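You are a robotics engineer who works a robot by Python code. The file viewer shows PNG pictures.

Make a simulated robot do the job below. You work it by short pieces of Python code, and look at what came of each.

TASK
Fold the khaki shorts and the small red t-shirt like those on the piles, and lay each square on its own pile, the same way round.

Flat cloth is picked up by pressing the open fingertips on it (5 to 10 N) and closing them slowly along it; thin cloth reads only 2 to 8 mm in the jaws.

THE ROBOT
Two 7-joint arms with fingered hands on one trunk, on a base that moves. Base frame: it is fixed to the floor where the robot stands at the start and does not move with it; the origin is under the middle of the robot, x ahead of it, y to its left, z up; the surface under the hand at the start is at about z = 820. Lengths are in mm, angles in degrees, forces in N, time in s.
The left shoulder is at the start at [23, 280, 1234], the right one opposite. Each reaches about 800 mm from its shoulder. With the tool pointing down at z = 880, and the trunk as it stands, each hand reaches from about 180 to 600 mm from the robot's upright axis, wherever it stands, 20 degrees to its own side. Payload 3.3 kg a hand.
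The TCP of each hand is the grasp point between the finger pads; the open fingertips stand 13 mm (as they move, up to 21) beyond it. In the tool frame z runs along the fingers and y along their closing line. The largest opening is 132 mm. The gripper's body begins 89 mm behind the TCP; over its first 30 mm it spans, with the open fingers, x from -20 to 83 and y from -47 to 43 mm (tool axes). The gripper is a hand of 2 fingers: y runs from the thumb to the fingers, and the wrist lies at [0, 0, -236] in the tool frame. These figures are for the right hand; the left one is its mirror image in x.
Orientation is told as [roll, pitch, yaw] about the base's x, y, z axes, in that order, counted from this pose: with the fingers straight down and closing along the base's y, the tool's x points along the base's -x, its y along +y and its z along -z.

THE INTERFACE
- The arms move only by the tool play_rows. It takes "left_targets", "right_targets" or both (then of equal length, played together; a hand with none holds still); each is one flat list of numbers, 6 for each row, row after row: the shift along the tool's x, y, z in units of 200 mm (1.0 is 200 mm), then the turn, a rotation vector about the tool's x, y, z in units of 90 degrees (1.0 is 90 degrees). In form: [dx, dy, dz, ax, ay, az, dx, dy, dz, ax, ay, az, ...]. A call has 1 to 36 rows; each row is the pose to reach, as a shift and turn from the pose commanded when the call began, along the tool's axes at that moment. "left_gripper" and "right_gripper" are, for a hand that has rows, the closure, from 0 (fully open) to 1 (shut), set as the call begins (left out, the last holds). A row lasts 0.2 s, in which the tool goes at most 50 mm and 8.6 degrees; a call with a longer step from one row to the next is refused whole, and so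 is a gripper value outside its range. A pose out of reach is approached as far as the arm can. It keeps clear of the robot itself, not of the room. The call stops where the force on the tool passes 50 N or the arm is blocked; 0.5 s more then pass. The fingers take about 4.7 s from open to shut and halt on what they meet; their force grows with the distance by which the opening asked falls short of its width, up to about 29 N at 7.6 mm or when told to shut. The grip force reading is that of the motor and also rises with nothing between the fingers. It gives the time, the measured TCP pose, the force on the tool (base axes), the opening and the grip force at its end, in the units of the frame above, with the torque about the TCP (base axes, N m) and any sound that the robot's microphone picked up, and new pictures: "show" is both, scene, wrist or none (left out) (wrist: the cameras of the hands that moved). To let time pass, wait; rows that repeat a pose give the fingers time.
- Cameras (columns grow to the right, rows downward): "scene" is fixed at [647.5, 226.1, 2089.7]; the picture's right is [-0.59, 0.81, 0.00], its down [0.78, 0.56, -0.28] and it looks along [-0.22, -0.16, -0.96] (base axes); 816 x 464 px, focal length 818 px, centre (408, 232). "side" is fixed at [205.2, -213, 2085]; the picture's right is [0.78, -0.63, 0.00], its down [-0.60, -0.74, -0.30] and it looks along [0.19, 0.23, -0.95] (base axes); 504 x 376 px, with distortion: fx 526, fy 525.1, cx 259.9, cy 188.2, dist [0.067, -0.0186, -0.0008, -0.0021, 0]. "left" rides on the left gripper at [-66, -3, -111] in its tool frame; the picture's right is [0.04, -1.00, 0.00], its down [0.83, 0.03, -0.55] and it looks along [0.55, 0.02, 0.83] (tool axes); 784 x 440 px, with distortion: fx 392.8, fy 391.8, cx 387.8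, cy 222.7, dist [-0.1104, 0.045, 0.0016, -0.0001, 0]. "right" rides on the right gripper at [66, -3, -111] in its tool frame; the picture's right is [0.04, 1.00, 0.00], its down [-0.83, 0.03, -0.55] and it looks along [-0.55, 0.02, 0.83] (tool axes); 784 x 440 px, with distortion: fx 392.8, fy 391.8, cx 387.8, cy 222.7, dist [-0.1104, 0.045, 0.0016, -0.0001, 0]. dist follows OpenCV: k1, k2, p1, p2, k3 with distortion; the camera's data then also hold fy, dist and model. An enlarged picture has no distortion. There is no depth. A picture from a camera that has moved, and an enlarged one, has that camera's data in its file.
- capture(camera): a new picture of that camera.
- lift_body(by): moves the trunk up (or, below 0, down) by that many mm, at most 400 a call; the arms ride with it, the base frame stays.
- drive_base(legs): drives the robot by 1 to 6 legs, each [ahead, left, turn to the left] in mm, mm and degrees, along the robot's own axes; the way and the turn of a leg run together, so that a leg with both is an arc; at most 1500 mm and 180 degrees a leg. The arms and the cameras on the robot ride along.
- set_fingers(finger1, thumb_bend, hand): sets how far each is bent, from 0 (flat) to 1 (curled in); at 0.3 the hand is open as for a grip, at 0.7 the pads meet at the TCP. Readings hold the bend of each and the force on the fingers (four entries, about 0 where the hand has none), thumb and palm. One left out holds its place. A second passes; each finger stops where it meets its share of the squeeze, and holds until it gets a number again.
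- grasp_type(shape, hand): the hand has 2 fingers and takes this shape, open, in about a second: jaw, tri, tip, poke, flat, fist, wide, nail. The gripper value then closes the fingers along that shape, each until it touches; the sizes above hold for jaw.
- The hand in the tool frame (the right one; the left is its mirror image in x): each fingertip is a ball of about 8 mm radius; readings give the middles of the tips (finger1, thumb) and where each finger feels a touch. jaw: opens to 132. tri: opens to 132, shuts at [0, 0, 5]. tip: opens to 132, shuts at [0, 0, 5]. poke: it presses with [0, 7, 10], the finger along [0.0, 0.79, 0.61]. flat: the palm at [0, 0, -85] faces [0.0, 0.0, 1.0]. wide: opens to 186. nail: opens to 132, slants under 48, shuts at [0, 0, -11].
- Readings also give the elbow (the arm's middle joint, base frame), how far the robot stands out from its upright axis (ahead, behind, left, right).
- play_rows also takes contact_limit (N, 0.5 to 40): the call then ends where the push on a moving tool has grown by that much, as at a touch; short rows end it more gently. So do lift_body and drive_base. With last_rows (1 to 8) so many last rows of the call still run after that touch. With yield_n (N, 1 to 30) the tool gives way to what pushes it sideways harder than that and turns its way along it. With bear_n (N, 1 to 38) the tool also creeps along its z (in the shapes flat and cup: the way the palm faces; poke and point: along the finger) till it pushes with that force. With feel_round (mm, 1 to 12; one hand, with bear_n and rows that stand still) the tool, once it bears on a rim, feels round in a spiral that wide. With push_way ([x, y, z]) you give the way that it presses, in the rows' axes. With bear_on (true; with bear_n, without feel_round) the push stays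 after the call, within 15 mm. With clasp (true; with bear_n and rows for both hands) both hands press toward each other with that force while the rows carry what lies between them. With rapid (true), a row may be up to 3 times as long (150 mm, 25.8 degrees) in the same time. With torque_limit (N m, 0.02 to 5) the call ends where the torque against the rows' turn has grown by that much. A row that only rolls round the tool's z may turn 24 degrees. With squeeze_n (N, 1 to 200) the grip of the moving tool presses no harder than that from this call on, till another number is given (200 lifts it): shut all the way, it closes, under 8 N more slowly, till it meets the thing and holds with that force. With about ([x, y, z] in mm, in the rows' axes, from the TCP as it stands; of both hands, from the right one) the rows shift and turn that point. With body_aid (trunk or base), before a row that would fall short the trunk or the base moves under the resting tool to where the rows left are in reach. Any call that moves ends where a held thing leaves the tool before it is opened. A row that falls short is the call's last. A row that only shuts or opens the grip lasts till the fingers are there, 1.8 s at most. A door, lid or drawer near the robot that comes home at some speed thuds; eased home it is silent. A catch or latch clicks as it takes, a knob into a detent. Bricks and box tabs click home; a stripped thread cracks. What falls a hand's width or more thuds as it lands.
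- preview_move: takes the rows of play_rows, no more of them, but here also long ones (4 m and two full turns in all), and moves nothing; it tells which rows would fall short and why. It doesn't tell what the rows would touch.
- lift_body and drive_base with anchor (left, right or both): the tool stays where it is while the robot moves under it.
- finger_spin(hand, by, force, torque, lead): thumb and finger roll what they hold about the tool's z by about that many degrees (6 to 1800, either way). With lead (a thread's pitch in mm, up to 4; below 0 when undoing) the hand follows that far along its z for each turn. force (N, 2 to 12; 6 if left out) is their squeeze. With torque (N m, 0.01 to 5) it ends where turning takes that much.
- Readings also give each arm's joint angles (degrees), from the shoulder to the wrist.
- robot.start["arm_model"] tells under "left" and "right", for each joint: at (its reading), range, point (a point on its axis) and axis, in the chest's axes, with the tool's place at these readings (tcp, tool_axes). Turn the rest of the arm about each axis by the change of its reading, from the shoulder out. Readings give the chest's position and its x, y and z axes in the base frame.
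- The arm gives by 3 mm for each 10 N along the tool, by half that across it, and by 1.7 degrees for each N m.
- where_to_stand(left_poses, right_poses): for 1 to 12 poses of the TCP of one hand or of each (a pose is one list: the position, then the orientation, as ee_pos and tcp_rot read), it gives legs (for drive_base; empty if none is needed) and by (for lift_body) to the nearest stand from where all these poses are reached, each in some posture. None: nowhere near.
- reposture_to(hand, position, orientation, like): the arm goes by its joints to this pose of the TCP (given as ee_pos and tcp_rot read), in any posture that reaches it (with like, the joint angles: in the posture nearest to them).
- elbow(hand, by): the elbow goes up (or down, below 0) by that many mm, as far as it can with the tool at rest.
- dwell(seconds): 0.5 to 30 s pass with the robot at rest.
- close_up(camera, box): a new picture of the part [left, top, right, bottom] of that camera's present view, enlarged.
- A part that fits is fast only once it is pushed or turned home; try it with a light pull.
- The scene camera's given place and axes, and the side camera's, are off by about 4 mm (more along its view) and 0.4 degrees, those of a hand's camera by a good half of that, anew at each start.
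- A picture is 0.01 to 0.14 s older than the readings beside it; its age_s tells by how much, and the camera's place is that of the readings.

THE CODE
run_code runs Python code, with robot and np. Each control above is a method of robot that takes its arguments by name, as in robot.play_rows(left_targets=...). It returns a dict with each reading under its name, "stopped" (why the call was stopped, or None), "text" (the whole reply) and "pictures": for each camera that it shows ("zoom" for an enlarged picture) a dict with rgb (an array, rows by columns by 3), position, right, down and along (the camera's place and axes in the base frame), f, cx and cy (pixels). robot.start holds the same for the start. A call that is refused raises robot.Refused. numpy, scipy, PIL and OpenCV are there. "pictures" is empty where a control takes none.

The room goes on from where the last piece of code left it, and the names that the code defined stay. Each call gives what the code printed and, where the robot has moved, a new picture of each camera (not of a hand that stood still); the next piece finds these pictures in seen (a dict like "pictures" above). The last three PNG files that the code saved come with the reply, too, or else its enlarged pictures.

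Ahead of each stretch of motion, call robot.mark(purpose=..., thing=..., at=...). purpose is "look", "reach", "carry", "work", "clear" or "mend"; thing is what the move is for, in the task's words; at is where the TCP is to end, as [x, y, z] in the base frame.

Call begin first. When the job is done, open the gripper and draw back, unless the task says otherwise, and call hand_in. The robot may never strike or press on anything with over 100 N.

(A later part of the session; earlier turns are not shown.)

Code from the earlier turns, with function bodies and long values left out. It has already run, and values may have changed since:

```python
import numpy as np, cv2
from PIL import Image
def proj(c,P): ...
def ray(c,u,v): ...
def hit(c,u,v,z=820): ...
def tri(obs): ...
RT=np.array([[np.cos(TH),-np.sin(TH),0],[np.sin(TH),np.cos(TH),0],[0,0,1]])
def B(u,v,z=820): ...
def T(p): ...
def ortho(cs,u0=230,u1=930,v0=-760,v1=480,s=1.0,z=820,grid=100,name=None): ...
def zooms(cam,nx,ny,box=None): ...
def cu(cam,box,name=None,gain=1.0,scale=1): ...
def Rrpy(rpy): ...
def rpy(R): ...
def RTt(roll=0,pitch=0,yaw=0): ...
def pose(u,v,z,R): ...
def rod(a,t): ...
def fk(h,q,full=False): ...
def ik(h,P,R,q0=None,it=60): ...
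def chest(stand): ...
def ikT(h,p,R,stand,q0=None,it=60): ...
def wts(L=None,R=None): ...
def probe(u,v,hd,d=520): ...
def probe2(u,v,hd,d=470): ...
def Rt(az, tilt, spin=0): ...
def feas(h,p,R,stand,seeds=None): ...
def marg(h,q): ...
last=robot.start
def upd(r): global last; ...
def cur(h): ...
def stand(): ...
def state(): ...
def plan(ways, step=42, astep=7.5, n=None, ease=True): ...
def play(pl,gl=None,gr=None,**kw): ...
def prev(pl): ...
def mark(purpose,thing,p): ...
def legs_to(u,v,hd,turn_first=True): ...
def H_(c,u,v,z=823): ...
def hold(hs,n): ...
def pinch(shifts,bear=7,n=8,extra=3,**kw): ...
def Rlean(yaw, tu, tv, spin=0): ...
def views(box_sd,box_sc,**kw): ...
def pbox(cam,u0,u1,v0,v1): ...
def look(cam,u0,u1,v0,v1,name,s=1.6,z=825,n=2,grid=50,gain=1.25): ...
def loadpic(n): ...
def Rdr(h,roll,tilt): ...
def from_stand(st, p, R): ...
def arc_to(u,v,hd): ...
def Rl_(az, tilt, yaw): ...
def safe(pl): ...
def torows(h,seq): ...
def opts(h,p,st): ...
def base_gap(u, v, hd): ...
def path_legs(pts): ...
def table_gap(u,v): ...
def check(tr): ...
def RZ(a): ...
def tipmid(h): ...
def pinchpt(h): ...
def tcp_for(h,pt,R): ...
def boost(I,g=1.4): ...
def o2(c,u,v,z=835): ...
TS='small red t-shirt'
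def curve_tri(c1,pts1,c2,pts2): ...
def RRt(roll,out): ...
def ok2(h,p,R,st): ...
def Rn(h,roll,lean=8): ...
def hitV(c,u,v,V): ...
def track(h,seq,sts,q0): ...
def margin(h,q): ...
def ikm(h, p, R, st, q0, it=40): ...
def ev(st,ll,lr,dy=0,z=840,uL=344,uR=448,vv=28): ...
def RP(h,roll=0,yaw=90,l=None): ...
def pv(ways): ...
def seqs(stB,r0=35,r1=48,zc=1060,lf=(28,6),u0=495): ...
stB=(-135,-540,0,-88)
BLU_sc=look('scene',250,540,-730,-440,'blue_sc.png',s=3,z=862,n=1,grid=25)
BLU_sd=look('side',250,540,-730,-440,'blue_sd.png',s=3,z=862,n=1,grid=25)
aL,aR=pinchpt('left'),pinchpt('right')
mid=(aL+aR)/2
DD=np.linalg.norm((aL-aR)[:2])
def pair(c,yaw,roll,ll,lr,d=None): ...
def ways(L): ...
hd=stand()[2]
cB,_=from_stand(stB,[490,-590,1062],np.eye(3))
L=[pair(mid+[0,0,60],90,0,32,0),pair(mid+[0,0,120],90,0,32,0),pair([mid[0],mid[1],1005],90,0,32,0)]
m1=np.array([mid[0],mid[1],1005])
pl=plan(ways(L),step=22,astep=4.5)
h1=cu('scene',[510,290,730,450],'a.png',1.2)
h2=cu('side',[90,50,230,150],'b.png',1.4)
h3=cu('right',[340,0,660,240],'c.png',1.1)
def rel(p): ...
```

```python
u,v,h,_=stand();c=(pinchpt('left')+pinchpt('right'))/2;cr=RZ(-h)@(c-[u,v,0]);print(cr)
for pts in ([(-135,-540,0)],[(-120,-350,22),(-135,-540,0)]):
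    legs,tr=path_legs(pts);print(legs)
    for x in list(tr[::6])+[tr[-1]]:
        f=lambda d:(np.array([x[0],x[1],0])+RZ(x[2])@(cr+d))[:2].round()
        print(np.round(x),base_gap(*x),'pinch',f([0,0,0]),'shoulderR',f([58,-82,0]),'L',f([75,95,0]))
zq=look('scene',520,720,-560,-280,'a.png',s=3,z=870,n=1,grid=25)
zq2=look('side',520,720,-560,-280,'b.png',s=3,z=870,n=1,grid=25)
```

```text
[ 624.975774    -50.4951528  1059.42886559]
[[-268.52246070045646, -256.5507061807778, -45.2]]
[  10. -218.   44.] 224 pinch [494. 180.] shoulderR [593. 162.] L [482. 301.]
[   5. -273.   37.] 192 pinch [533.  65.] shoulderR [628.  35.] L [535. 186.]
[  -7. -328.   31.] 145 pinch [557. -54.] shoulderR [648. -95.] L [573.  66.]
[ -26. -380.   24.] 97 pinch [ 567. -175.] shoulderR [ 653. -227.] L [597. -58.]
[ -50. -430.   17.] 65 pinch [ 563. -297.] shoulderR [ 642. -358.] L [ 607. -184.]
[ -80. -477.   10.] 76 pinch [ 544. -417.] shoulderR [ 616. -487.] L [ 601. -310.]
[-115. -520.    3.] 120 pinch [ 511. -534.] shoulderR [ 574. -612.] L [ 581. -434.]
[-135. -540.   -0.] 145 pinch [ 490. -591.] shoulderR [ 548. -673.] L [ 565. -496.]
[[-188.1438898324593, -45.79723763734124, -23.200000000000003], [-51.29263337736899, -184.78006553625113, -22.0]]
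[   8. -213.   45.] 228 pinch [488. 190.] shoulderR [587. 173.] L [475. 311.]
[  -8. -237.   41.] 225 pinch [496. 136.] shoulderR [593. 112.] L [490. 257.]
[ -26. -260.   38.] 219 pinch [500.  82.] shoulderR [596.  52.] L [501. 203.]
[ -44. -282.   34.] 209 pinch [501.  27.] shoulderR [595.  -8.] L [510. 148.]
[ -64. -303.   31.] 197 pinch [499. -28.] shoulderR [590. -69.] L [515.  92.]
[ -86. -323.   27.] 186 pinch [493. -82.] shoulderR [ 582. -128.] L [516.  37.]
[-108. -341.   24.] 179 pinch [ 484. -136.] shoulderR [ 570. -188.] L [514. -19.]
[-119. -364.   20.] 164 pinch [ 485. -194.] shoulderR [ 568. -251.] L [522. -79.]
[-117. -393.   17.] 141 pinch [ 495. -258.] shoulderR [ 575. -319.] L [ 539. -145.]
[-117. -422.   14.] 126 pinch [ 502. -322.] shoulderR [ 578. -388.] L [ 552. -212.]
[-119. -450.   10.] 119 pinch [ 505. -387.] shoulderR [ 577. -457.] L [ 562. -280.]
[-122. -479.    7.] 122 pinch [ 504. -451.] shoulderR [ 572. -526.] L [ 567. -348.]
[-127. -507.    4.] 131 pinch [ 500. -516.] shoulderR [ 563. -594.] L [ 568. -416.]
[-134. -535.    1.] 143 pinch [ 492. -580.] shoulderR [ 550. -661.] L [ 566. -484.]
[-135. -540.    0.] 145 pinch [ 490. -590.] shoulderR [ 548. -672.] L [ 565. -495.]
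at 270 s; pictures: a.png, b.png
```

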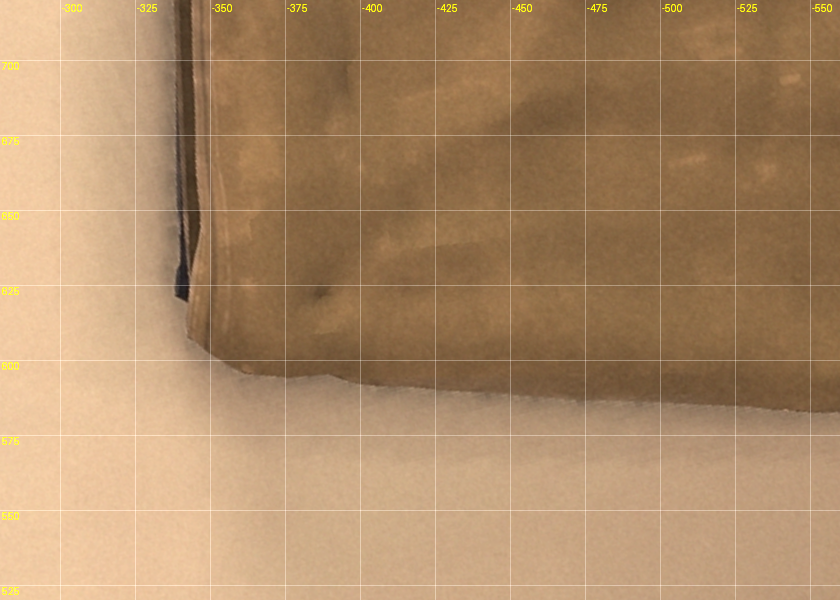

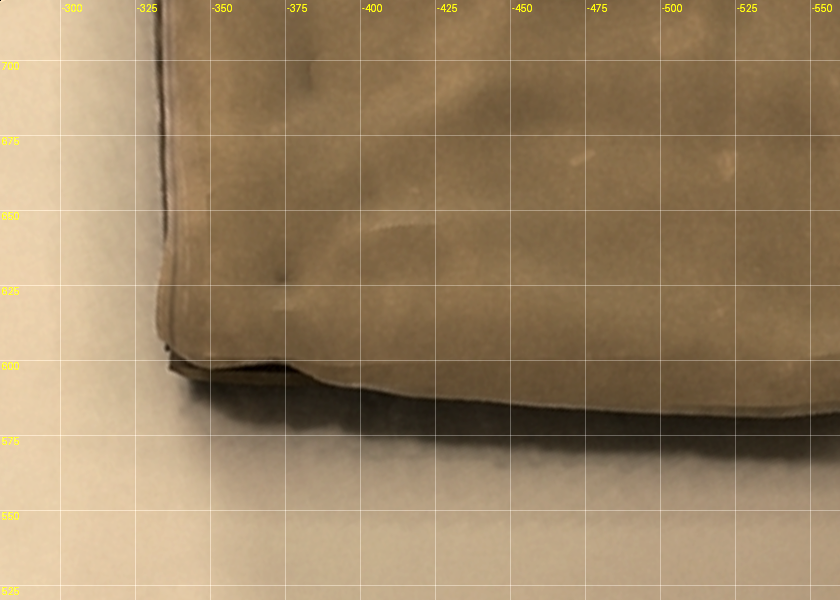

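```python
mark('carry',TS,[490,-590,1062])
legs,tr=path_legs([(-120,-350,22),(-135,-540,0)])
r=upd(robot.drive_base(legs=legs));state()
print(pinchpt('left'),pinchpt('right'))
h1=cu('scene',[0,90,260,330],'a.png',1.3)
h2=cu('side',[344,200,504,376],'b.png',1.4)
```

```text
t 273.7 stop None stand [-1.298e+02 -5.372e+02 -4.000e-01 -8.840e+01]
  left [ 495.5 -534.2 1066.5] z [ 0.51 -0.46 -0.73] y [-0.82 -0.   -0.57] F [0.  0.3 0.1] gap 10.2 grip 29.3 tips [[0.4, 18.0, 4.0], [-0.6, -1.2, 2.0]] q [ 120.    2. -115.   57.  -39.   21.  -26.]
  right [ 496.4 -637.1 1066.4] z [ 0.57  0.11 -0.82] y [-0.82 -0.   -0.57] F [-0.4 -0.2 -0.1] gap 9.6 grip 29.2 tips [[0.4, 17.3, 3.4], [0.2, -1.6, 3.3]] q [ 123.   -0. -113.   53.  -64.   14.  -33.]
[ 490.21101887 -535.5149899  1059.45939949] [ 491.87885717 -637.07245439 1059.14629553]
at 275 s; pictures: scene, right, left, side, a.png, b.png
```

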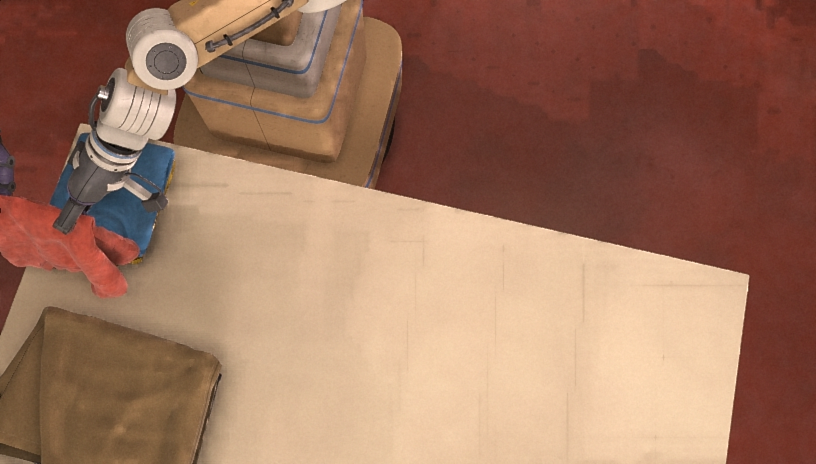

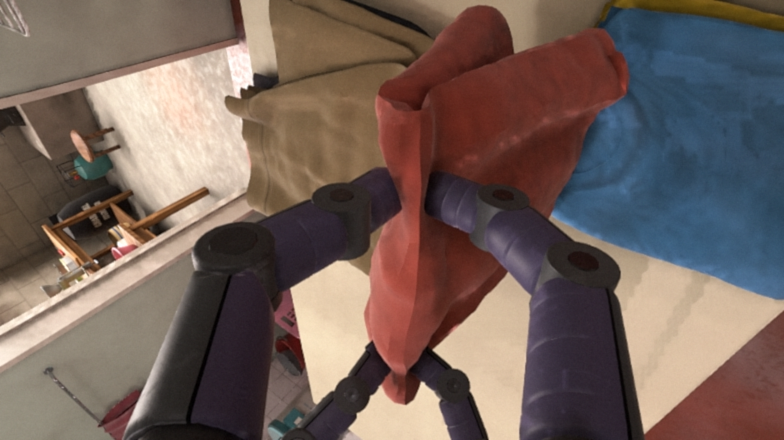

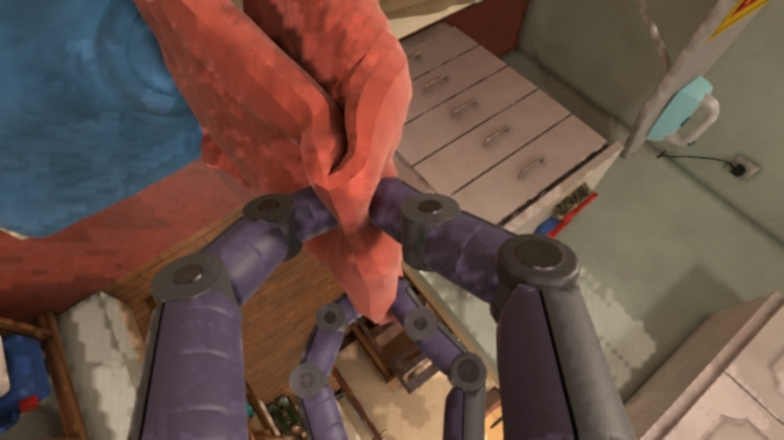

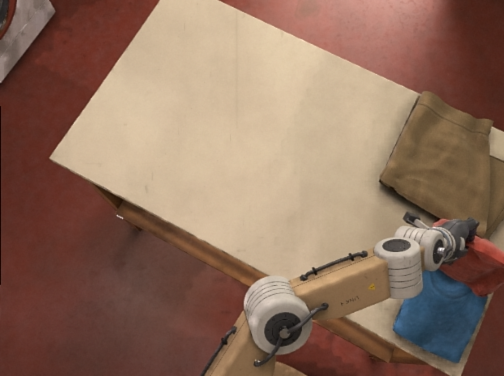

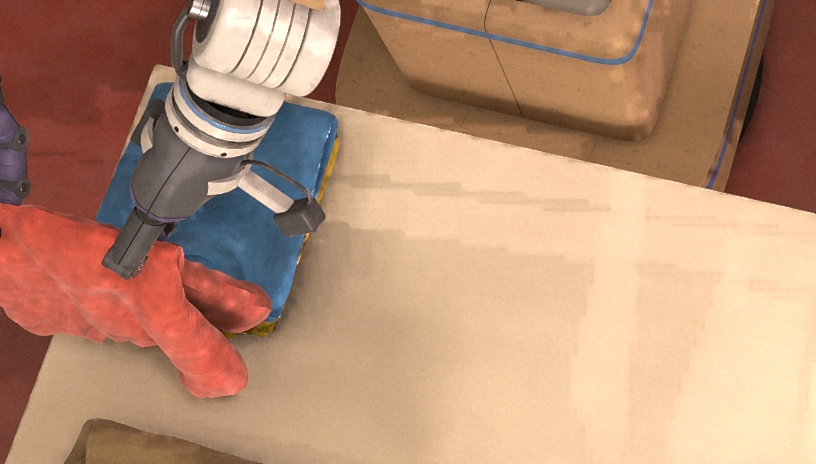

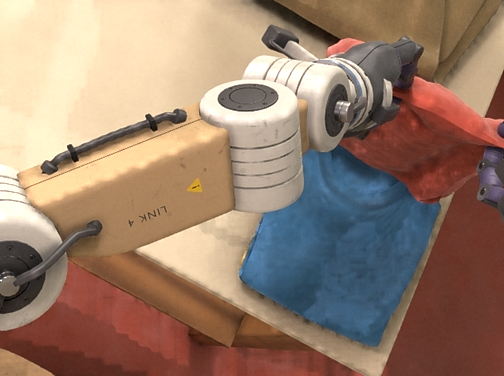

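```python
cR=seen['right'];cL=seen['left']
for z in (852,860):
    print(z,'R: right edge',H_(cR,615,10,z),H_(cR,780,30,z),'left edge',H_(cR,556,218,z),H_(cR,670,258,z),H_(cR,778,297,z))
    print(z,'L: right edge',H_(cL,198,160,z),H_(cL,100,205,z),H_(cL,25,236,z),'corner',H_(cL,3,230,z))
X,e=tri([(h1,268,310),(h2,345,148)]);print(T(X),e)
X,e=tri([(cR,622,62),(h2,440,197)]);print(T(X),e)
X,e=tri([(cR,626,92),(cL,205,160)]);print(T(X),e)
for z in (895,905,915): print(z,H_(h1,268,310,z),H_(h1,255,330,z),'sh L',H_(h1,235,392,z),'hemR',H_(h2,420,202,z))
ortho([cR],250,540,-730,-440,3,858,25).save('a.png');ortho([cL],250,540,-730,-440,3,858,25).save('b.png')
```

```text
852 R: right edge [ 473.5 -676.4  852. ] [ 390.9 -679.3  852. ] left edge [ 462.1 -512.6  852. ] [ 371.3 -518.4  852. ] [ 301.8 -521.5  852. ]
852 L: right edge [ 442.1 -683.2  852. ] [ 357.9 -674.   852. ] [ 303.7 -665.1  852. ] corner [ 300.  -650.9  852. ]
860 R: right edge [ 472.6 -677.4  860. ] [ 392.2 -680.2  860. ] left edge [ 461.5 -518.   860. ] [ 373.1 -523.6  860. ] [ 305.5 -526.7  860. ]
860 L: right edge [ 442.6 -675.6  860. ] [ 360.9 -666.6  860. ] [ 308.3 -658.   860. ] corner [ 304.7 -644.2  860. ]
[ 470.16386013 -540.69570408  855.45585901] [array([-21.3,   0.3]), array([-15.9,  -1.8])]
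[ 459.99932492 -655.09828699  895.87897658] [array([-9.3,  1.7]), array([-0.2,  4.6])]
[ 448.36305514 -642.43182424  897.99282389] [array([-1.3, -0.4]), array([-1. ,  0.5])]
895 [ 473.  -508.6  895. ] [ 490.6 -513.4  895. ] sh L [ 540.9 -512.7  895. ] hemR [ 450.1 -637.4  895. ]
905 [ 474.8 -504.7  905. ] [ 492.3 -509.4  905. ] sh L [ 542.1 -508.7  905. ] hemR [ 447.2 -634.4  905. ]
915 [ 476.6 -500.8  915. ] [ 493.9 -505.5  915. ] sh L [ 543.3 -504.8  915. ] hemR [ 444.3 -631.3  915. ]
at 275 s; pictures: a.png, b.png
```

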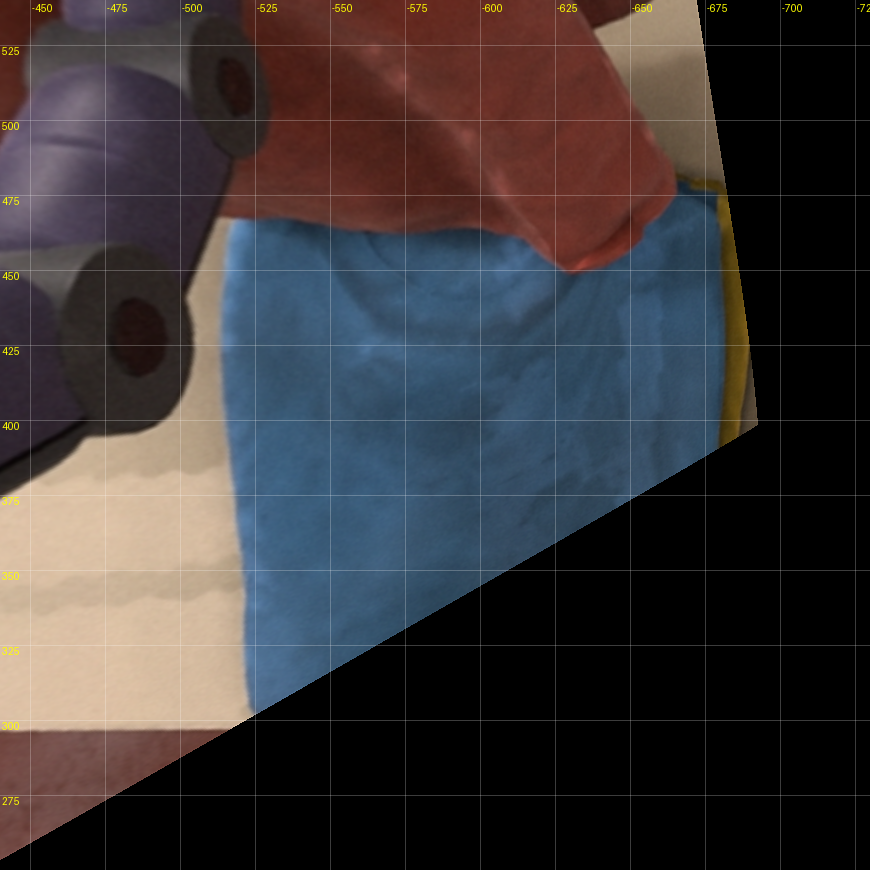

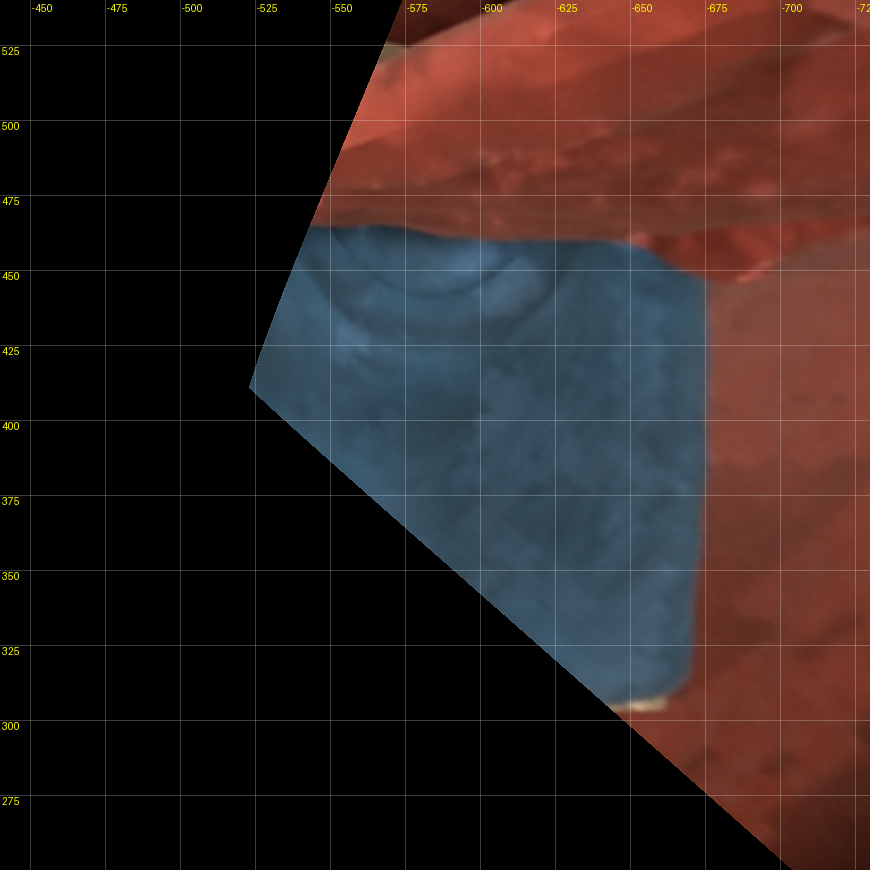

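```python
P=[(503,-596,1034,35),(497,-598,1015,36),(468,-598,1008,39),(430,-597,992,43),(388,-596,962,47),(350,-596,922,50),(328,-596,894,52),(318,-596,884,52)]
L=[pair([u,v,z],0.7,ro,28,6) for u,v,z,ro in P]
pl=plan(ways(L),step=13,astep=3);print(len(pl['left']))
if safe(pl):
    mark('work',TS,[318,-596,888])
    r=play(pl);state()
    print(pinchpt('left'),pinchpt('right'))
    zq=look('scene',250,540,-730,-440,'a.png',s=3,z=875,n=1,grid=25)
    zq2=look('side',250,540,-730,-440,'b.png',s=3,z=875,n=1,grid=25)
```

```text
23
t 282.4 stop None stand [-1.297e+02 -5.371e+02 -4.000e-01 -8.850e+01]
  left [ 321.2 -544.   892.5] z [ 0.7  -0.46 -0.54] y [-0.62 -0.01 -0.79] F [-0.   0.2  0.4] gap 9.9 grip 29.0 tips [[0.4, 18.0, 4.0], [-0.6, -1.2, 2.0]] q [ 105.    8. -122.  119.  -31.  -56.  -11.]
  right [ 321.  -646.9  892. ] z [ 0.78  0.12 -0.61] y [-0.62 -0.01 -0.79] F [-0.1 -0.1  0.5] gap 9.2 grip 29.2 tips [[0.4, 17.3, 3.4], [0.2, -1.6, 3.3]] q [ 115.   -4. -127.  127.  -75.  -49.   41.]
[ 318.19210526 -545.41440746  884.23753973] [ 318.83526067 -646.87634113  883.74567548]
at 282 s; pictures: scene, right, left, side, a.png, b.png
```

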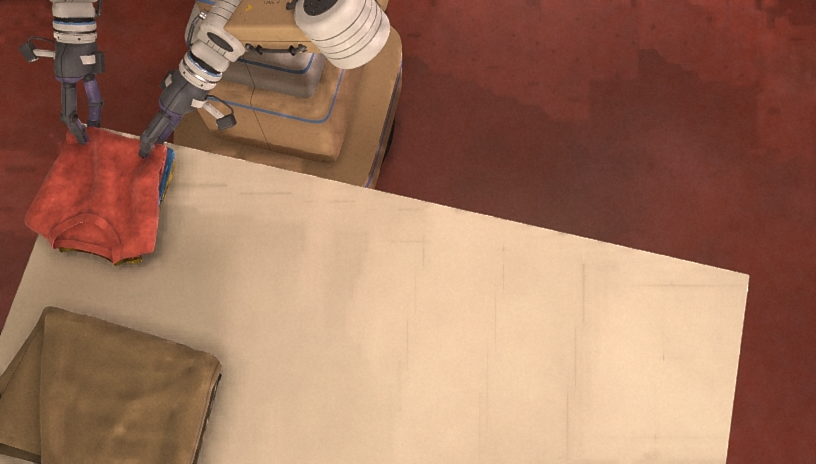

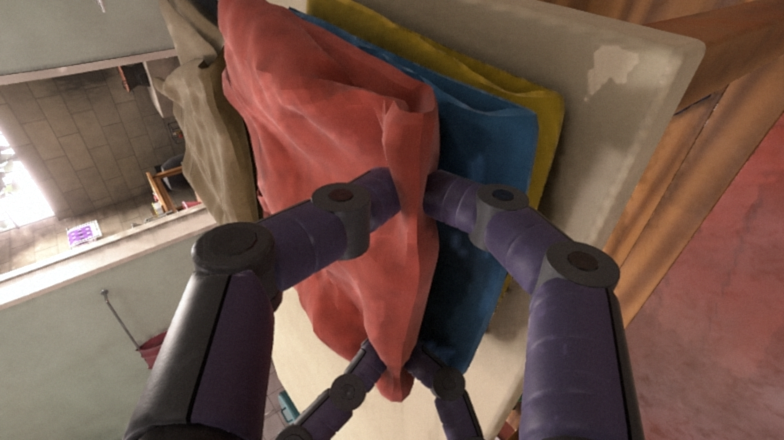

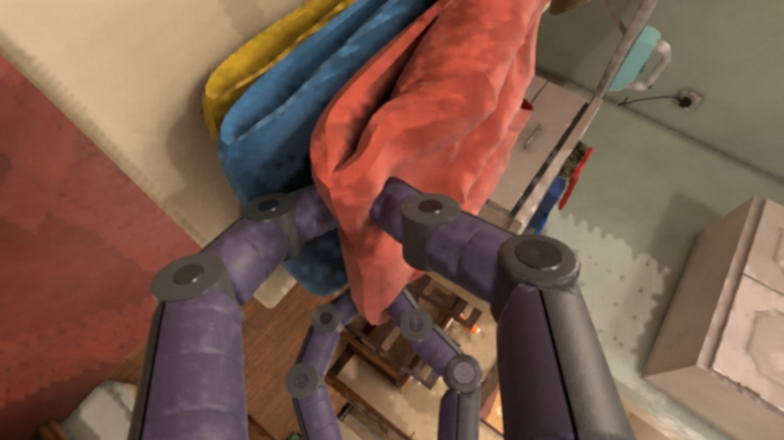

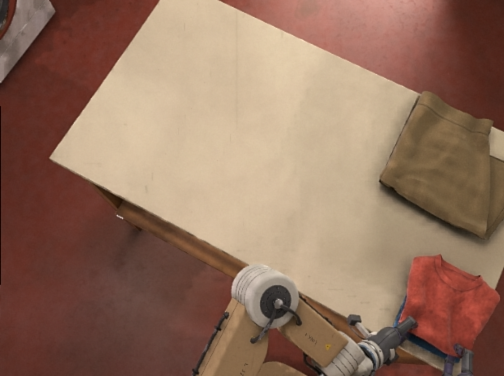

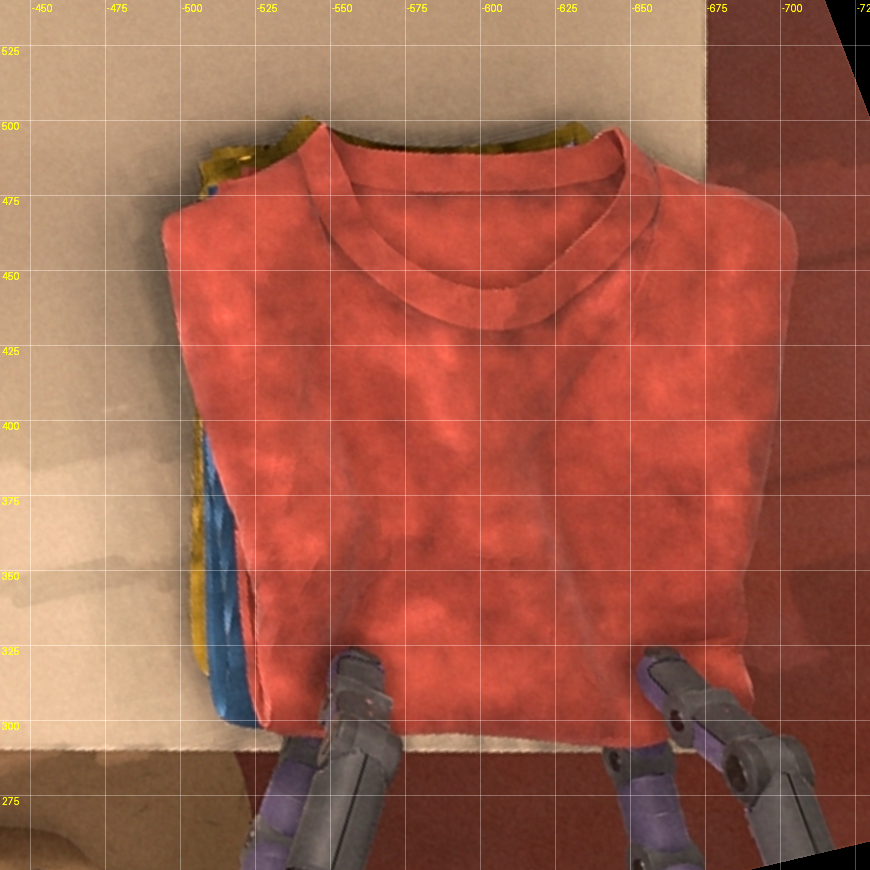

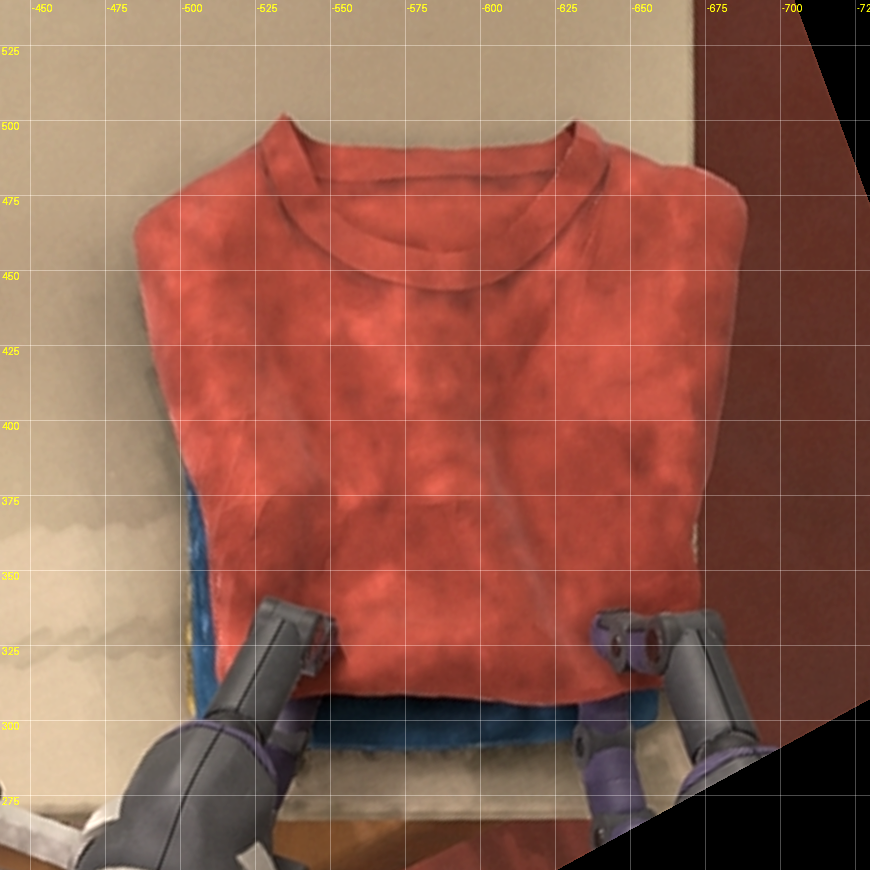

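```python
k1=cu('right',[190,0,470,160],'a.png',1.3)
k2=cu('left',[300,0,600,200],'b.png',1.1)
k3=cu('scene',[10,150,190,280],'c.png',1.3)
A1=zq[0];A2=zq2[0]
def tri_o(p1,p2,z=875):
    o=[(A1,*proj(A1,B(*p1,z))),(A2,*proj(A2,B(p2[0],p2[1]-10,z)))]
    return T(tri(o)[0]).round()
print('tipL',tri_o((499,-547),(502,-535)),'tipR',tri_o((497,-645),(500,-632)),'neck',tri_o((430,-603),(443,-590)),'shL',tri_o((464,-494),(463,-485)),'shR',tri_o((458,-706),(469,-689)))
```

```text
tipL [ 500. -544.  882.] tipR [ 498. -640.  883.] neck [ 436. -592.  900.] shL [ 464. -495.  873.] shR [ 462. -691.  899.]
at 282 s; pictures: a.png, b.png, c.png
```

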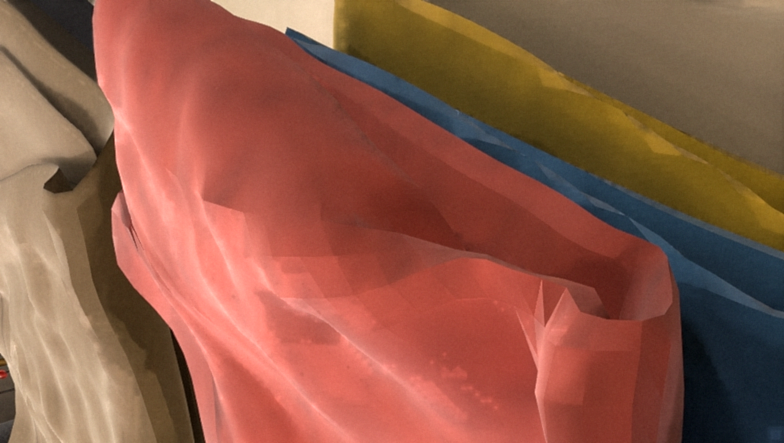

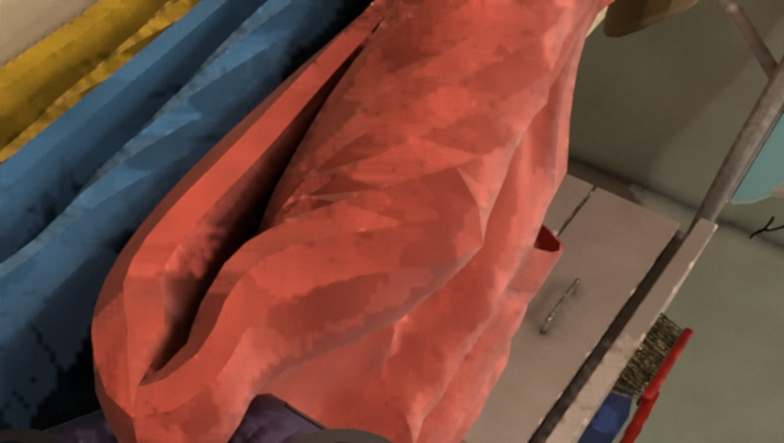

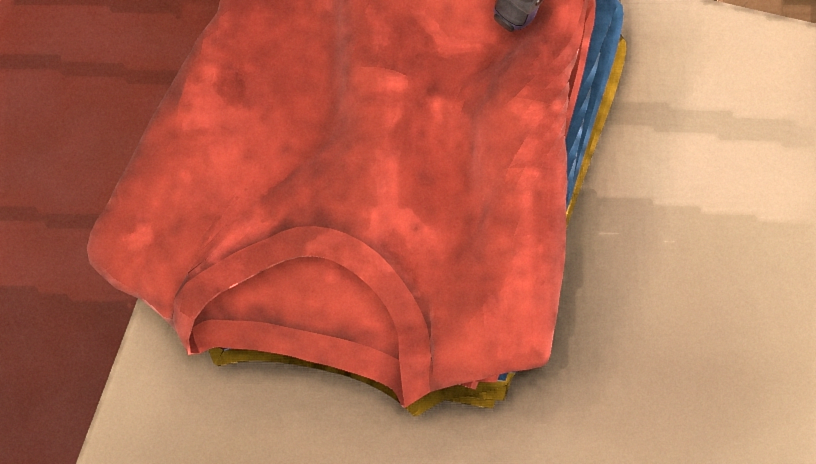

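```python
from scipy import ndimage as ndi
def samp(c,Ug,Vg,z,dv=0,du=0):
    P=np.stack([Ug+du,Vg+dv,np.full_like(Ug,z)],-1).reshape(-1,3)@RT.T
    q=proj(c,P).reshape(*Ug.shape,2).astype(np.float32)
    return cv2.remap(c['rgb'].astype(np.float32).mean(2),q[...,0],q[...,1],cv2.INTER_LINEAR)
def hmap(a,b,zs=np.arange(835,925,2.),sg=9,dva=-4,dvb=6):
    Ug,Vg=np.meshgrid(np.arange(520,270,-1.),np.arange(-470,-720,-1.),indexing='ij')
    C=[]
    for z in zs:
        x=samp(a,Ug,Vg,z,dva);y=samp(b,Ug,Vg,z,dvb)
        x=ndi.gaussian_filter(x,1.2)-ndi.gaussian_filter(x,6);y=ndi.gaussian_filter(y,1.2)-ndi.gaussian_filter(y,6)
        g=lambda t:ndi.gaussian_filter(t,sg)
        C.append(g(x*y)/np.sqrt(g(x*x)*g(y*y)+1e-6))
    C=np.array(C);return Ug,Vg,zs[C.argmax(0)],C.max(0)
def show(Ug,Vg,Z,C):
    print('    ',*[f'{int(v):5d}' for v in Vg[0,25:235:20]])
    for i in range(25,230,20): print(int(Ug[i,0]),' ',*[f'{int(Z[i,j]):5d}' if C[i,j]>0.45 else '    .' for j in range(25,235,20)])
print(np.allclose(RT@[1,2,3],B(1,2,3)))
print('blue');show(*hmap(BLU_sc[0],BLU_sd[0]))
print('red');show(*hmap(A1,A2))
```

```text
True
blue
      -495  -515  -535  -555  -575  -595  -615  -635  -655  -675  -695
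495       .   835   835   835   839   837   835   841   841   845   845
475       .     .   837   851   849     .     .     .   843   845   923
455     883     .   861   857   857   859   863   869     .   845   923
435     885     .   863   861   861   861   867   869   865     .   843
415       .     .   865   863   865   867   869   869   869     .   847
395       .     .   867   865   865   865   867   869   871     .   845
375       .   845   867   867   865   865   867   867   865     .   843
355     835   835   869   867   865   865   867   867   865   847   841
335       .   865   867   869   865   863   865   869     .   843   839
315       .   863   861   865   851   863   861     .   853   843   839
295       .     .   853   851   849   849   851   849   849   843   839
red
      -495  -515  -535  -555  -575  -595  -615  -635  -655  -675  -695
495     855   853   867   867   869     .   853     .     .   851   921
475     859     .     .     .     .   849   851   903     .     .   923
455       .   897   891   891   897   899   901   903   905   905   905
435     875   897   893   897   903   903   901   903   909   907   905
415     859   901   895   895   905   903   899   903   907   909   905
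395     867   835   905   895   909   907   897   903   907   909   901
375     873   835   909   899   909   909   899   899   909   907   901
355     835   865   911   897   899   911   903   897   903   903     .
335       .   867     .   897   897   909   899   897     .     .     .
315     885   881     .     .   913   913   909   907     .     .     .
295       .     .     .   917   915   913   909     .     .     .     .
at 282 s; pictures: none, as the robot has not moved
```

```python
def orth(c,z,dv,s=3,u0=260,u1=530,v0=-730,v1=-460):
    Ug,Vg=np.meshgrid(np.arange(u1,u0,-1/s),np.arange(v1,v0,-1/s),indexing='ij')
    P=np.stack([Ug,Vg+dv,np.full_like(Ug,z)],-1).reshape(-1,3)@RT.T
    q=proj(c,P).reshape(*Ug.shape,2).astype(np.float32)
    return cv2.remap(np.ascontiguousarray(c['rgb']),q[...,0],q[...,1],cv2.INTER_LINEAR),Ug,Vg
def mask(im,col):
    f=im.astype(float);R_,G_,B_=f[...,0],f[...,1],f[...,2]
    m=(B_>R_*1.15) if col=='b' else (R_>G_*1.9)&(R_>120)
    m=ndi.binary_opening(m,iterations=3);l,n=ndi.label(m);m=l==l[l.shape[0]//2,l.shape[1]//2]
    return ndi.binary_fill_holes(m)
def overlay(a,b,zr,name):
    ims=[]
    for c,bl,dv in ((a,BLU_sc[0],-4),(b,BLU_sd[0],6)):
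        ib,Ug,Vg=orth(bl,858,dv);ir,_,_=orth(c,zr,dv);mb=mask(ib,'b');mr=mask(ir,'r')
        im=np.clip(ir*1.25,0,255).astype(np.uint8);im[mb^ndi.binary_erosion(mb,iterations=2)]=(0,255,255);ims.append(im)
        for nm,m in (('blue',mb),('red',mr)):
            print(nm,'c',Ug[m].mean().round(1),Vg[m].mean().round(1),'U',Ug[m].min().round(),Ug[m].max().round(),'V',Vg[m].max().round(),Vg[m].min().round(),'area',round(m.sum()/9))
        print('IoU',round((mb&mr).sum()/(mb|mr).sum(),3))
    Image.fromarray(np.hstack(ims)).save(name)
overlay(A1,A2,890,'a.png')
```

```text
blue c 387.8 -593.7 U 292.0 489.0 V -507.0 -681.0 area 31102
red c 405.6 -589.6 U 296.0 500.0 V -485.0 -694.0 area 31029
IoU 0.768
blue c 387.6 -594.1 U 293.0 490.0 V -509.0 -678.0 area 29634
red c 408.8 -589.7 U 307.0 495.0 V -490.0 -689.0 area 26768
IoU 0.727
at 282 s; pictures: a.png
```

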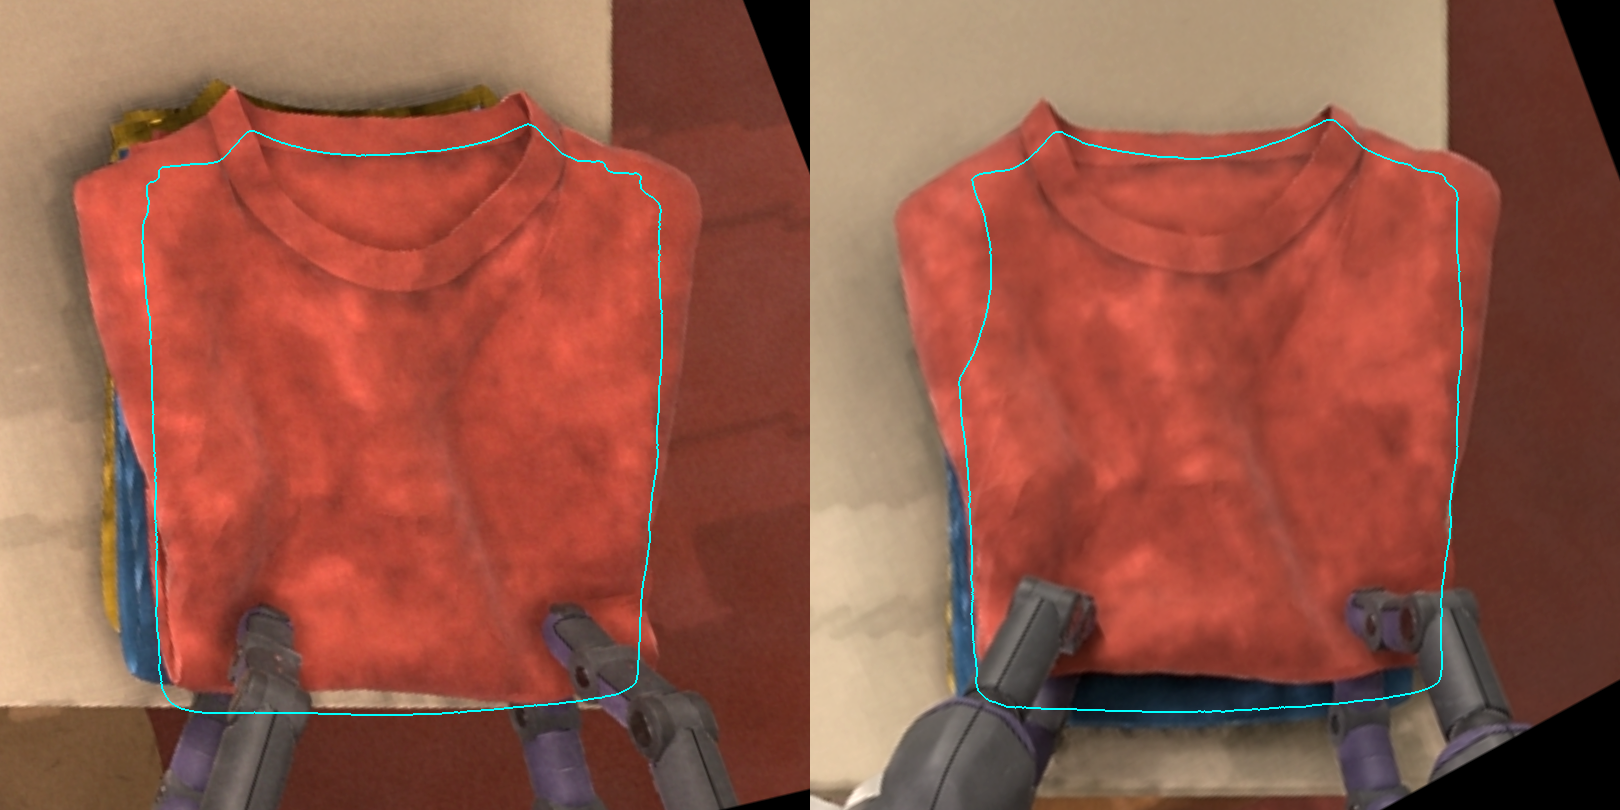

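```python
pl=plan(ways([pair([310,-597,883],1.0,52,28,6)]),step=4)
ok=safe(pl)
if ok:
    mark('work',TS,[313,-597,891]); r=play(pl)
    low={h:cur(h)[0]+cur(h)[1]@np.array(last[h+'_fingertips'][0]) for h in ('left','right')};print(low)
    R0={h:cur(h)[1] for h in low};p0={h:cur(h)[0] for h in low}
    p1={h:low[h]-R0[h]@np.array([0,33,5]) for h in low}
    plo={h:[(p0[h]+(p1[h]-p0[h])*f,R0[h]) for f in (0,0.05,0.15,0.3,0.5,0.7,0.9,1)] for h in low}
    def tipat(h,d,roll):
        R=RP(h,roll,1.0,28 if h=='left' else 6);return (low[h]+d-R@np.array([0,33,5]),R)
    back={h:[tipat(h,[-18,0,0],49),tipat(h,[-38,0,1],43),tipat(h,[-46,0,25],36)] for h in low}
    print(safe(plan({h:[plo[h][-1]]+back[h] for h in low},step=12)))
    state()
```

```text
{'left': array([ 303.7559901 , -546.70939374,  874.80636819]), 'right': array([ 304.44280102, -648.22226352,  875.36727032])}
True
t 283.8 stop None stand [-1.297e+02 -5.371e+02 -4.000e-01 -8.800e+01]
  left [ 312.1 -544.4  891.1] z [ 0.71 -0.46 -0.54] y [-0.61 -0.01 -0.79] F [0.  0.5 0.6] gap 9.9 grip 29.1 tips [[0.4, 18.0, 4.0], [-0.6, -1.2, 2.0]] q [ 104.    7. -122.  120.  -35.  -58.   -8.]
  right [ 312.4 -648.1  891.1] z [ 0.78  0.12 -0.61] y [-0.62 -0.01 -0.79] F [0.4 0.1 0.4] gap 9.2 grip 29.4 tips [[0.4, 17.3, 3.4], [0.2, -1.6, 3.3]] q [ 117.   -8. -130.  129.  -74.  -49.   47.]
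at 284 s; pictures: scene, right, left, side
```

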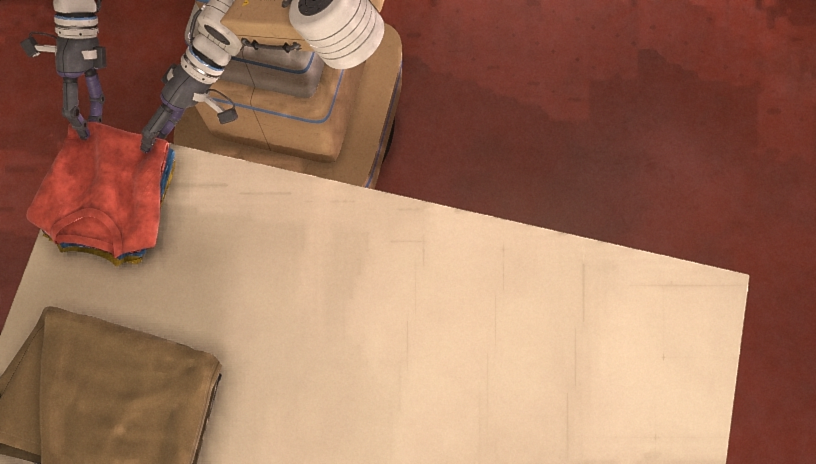

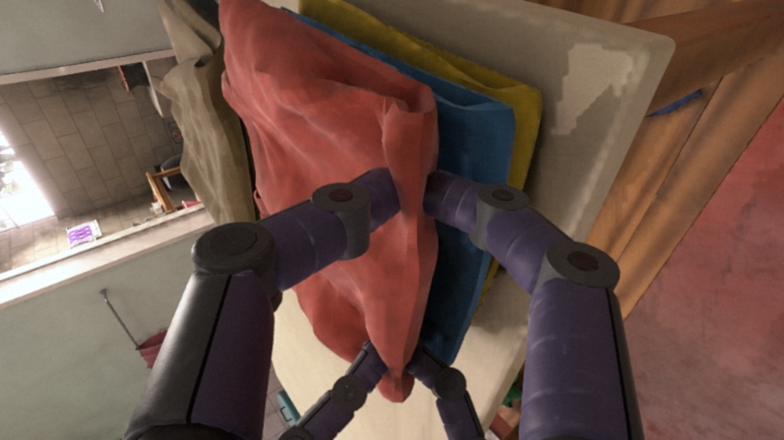

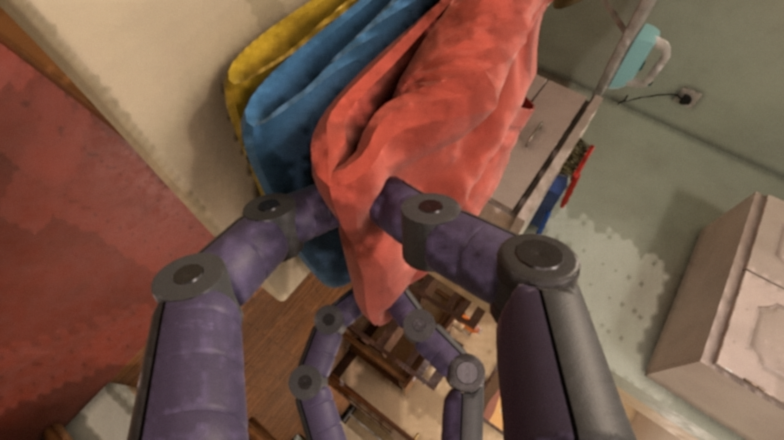

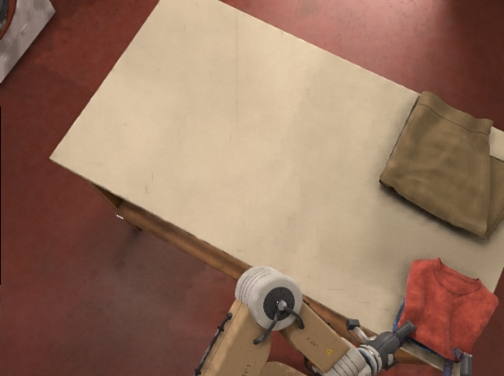

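```python
mark('clear',TS,back['left'][-1][0])
r=play(plo,gl=0.63,gr=0.63);state()
pl=plan(back,step=12,astep=4)
if safe(pl): r=play(pl);state()
zq=look('scene',250,540,-730,-440,'x.png',s=3,z=890,n=1,grid=25)
zq2=look('side',250,540,-730,-440,'y.png',s=3,z=890,n=1,grid=25)
overlay(zq[0],zq2[0],885,'a.png')
show(*hmap(zq[0],zq2[0]))
```

```text
t 286.5 stop None stand [-1.297e+02 -5.371e+02 -4.000e-01 -8.800e+01]
  left [ 320.5 -543.8  903.3] z [ 0.71 -0.46 -0.54] y [-0.61 -0.01 -0.79] F [-0.2  0.3  0. ] gap 50.2 grip 0.1 tips [[-0.1, 33.3, 5.2], [0.6, -32.5, 5.4]] q [ 106.    8. -120.  120.  -36.  -56.   -8.]
  right [ 321.  -648.8  904.4] z [ 0.78  0.12 -0.61] y [-0.61 -0.01 -0.79] F [-0.5 -0.1  0.4] gap 48.8 grip 0.0 tips [[0.4, 32.2, 5.9], [-0.2, -33.2, 4.8]] q [ 119.   -4. -129.  128.  -71.  -47.   42.]
t 288.8 stop None stand [-1.297e+02 -5.371e+02 -4.000e-01 -8.840e+01]
  left [ 281.4 -544.7  923.1] z [ 0.52 -0.46 -0.71] y [-0.81 -0.01 -0.59] F [-0.   0.4  0.4] gap 49.8 grip 0.0 tips [[-0.1, 33.3, 5.2], [0.6, -32.5, 5.4]] q [ 113.   11. -110.  123.  -48.  -33.    8.]
  right [ 281.5 -648.3  924. ] z [ 0.59  0.11 -0.8 ] y [-0.81 -0.01 -0.59] F [-0.1  0.1  0.3] gap 48.5 grip 0.0 tips [[0.4, 32.2, 5.9], [-0.2, -33.2, 4.8]] q [ 126.    7. -118.  131.  -63.  -23.   28.]
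blue c 387.8 -593.7 U 292.0 489.0 V -507.0 -681.0 area 31102
red c 388.9 -592.9 U 287.0 490.0 V -487.0 -695.0 area 33931
IoU 0.874
blue c 387.6 -594.1 U 293.0 490.0 V -509.0 -678.0 area 29634
red c 397.8 -592.7 U 293.0 488.0 V -490.0 -690.0 area 28415
IoU 0.802
      -495  -515  -535  -555  -575  -595  -615  -635  -655  -675  -695
495     835   841   845   847   847   849   845   849   863   849   923
475     869     .     .     .   843   847   849   849     .     .   923
455     869   897   893   889   889   847     .   903     .     .   905
435     873   897   893   895   901   901   903   903   905   907   905
415     871   899   895   897   905   903   903   903   909   907   905
395     837   841   899   903   905   905   901   903   909   909   903
375     871   843   905   899   903   907   899   899   905   907   903
355     835   871   907   899   899   907   901   895   907   907     .
335       .   867     .   899   901   905   903   897     .     .     .
315     865   869     .     .   901   903   905   901     .     .     .
295     835     .     .     .     .   893   893   913     .   849     .
at 289 s; pictures: scene, right, left, side, x.png, y.png, a.png
```

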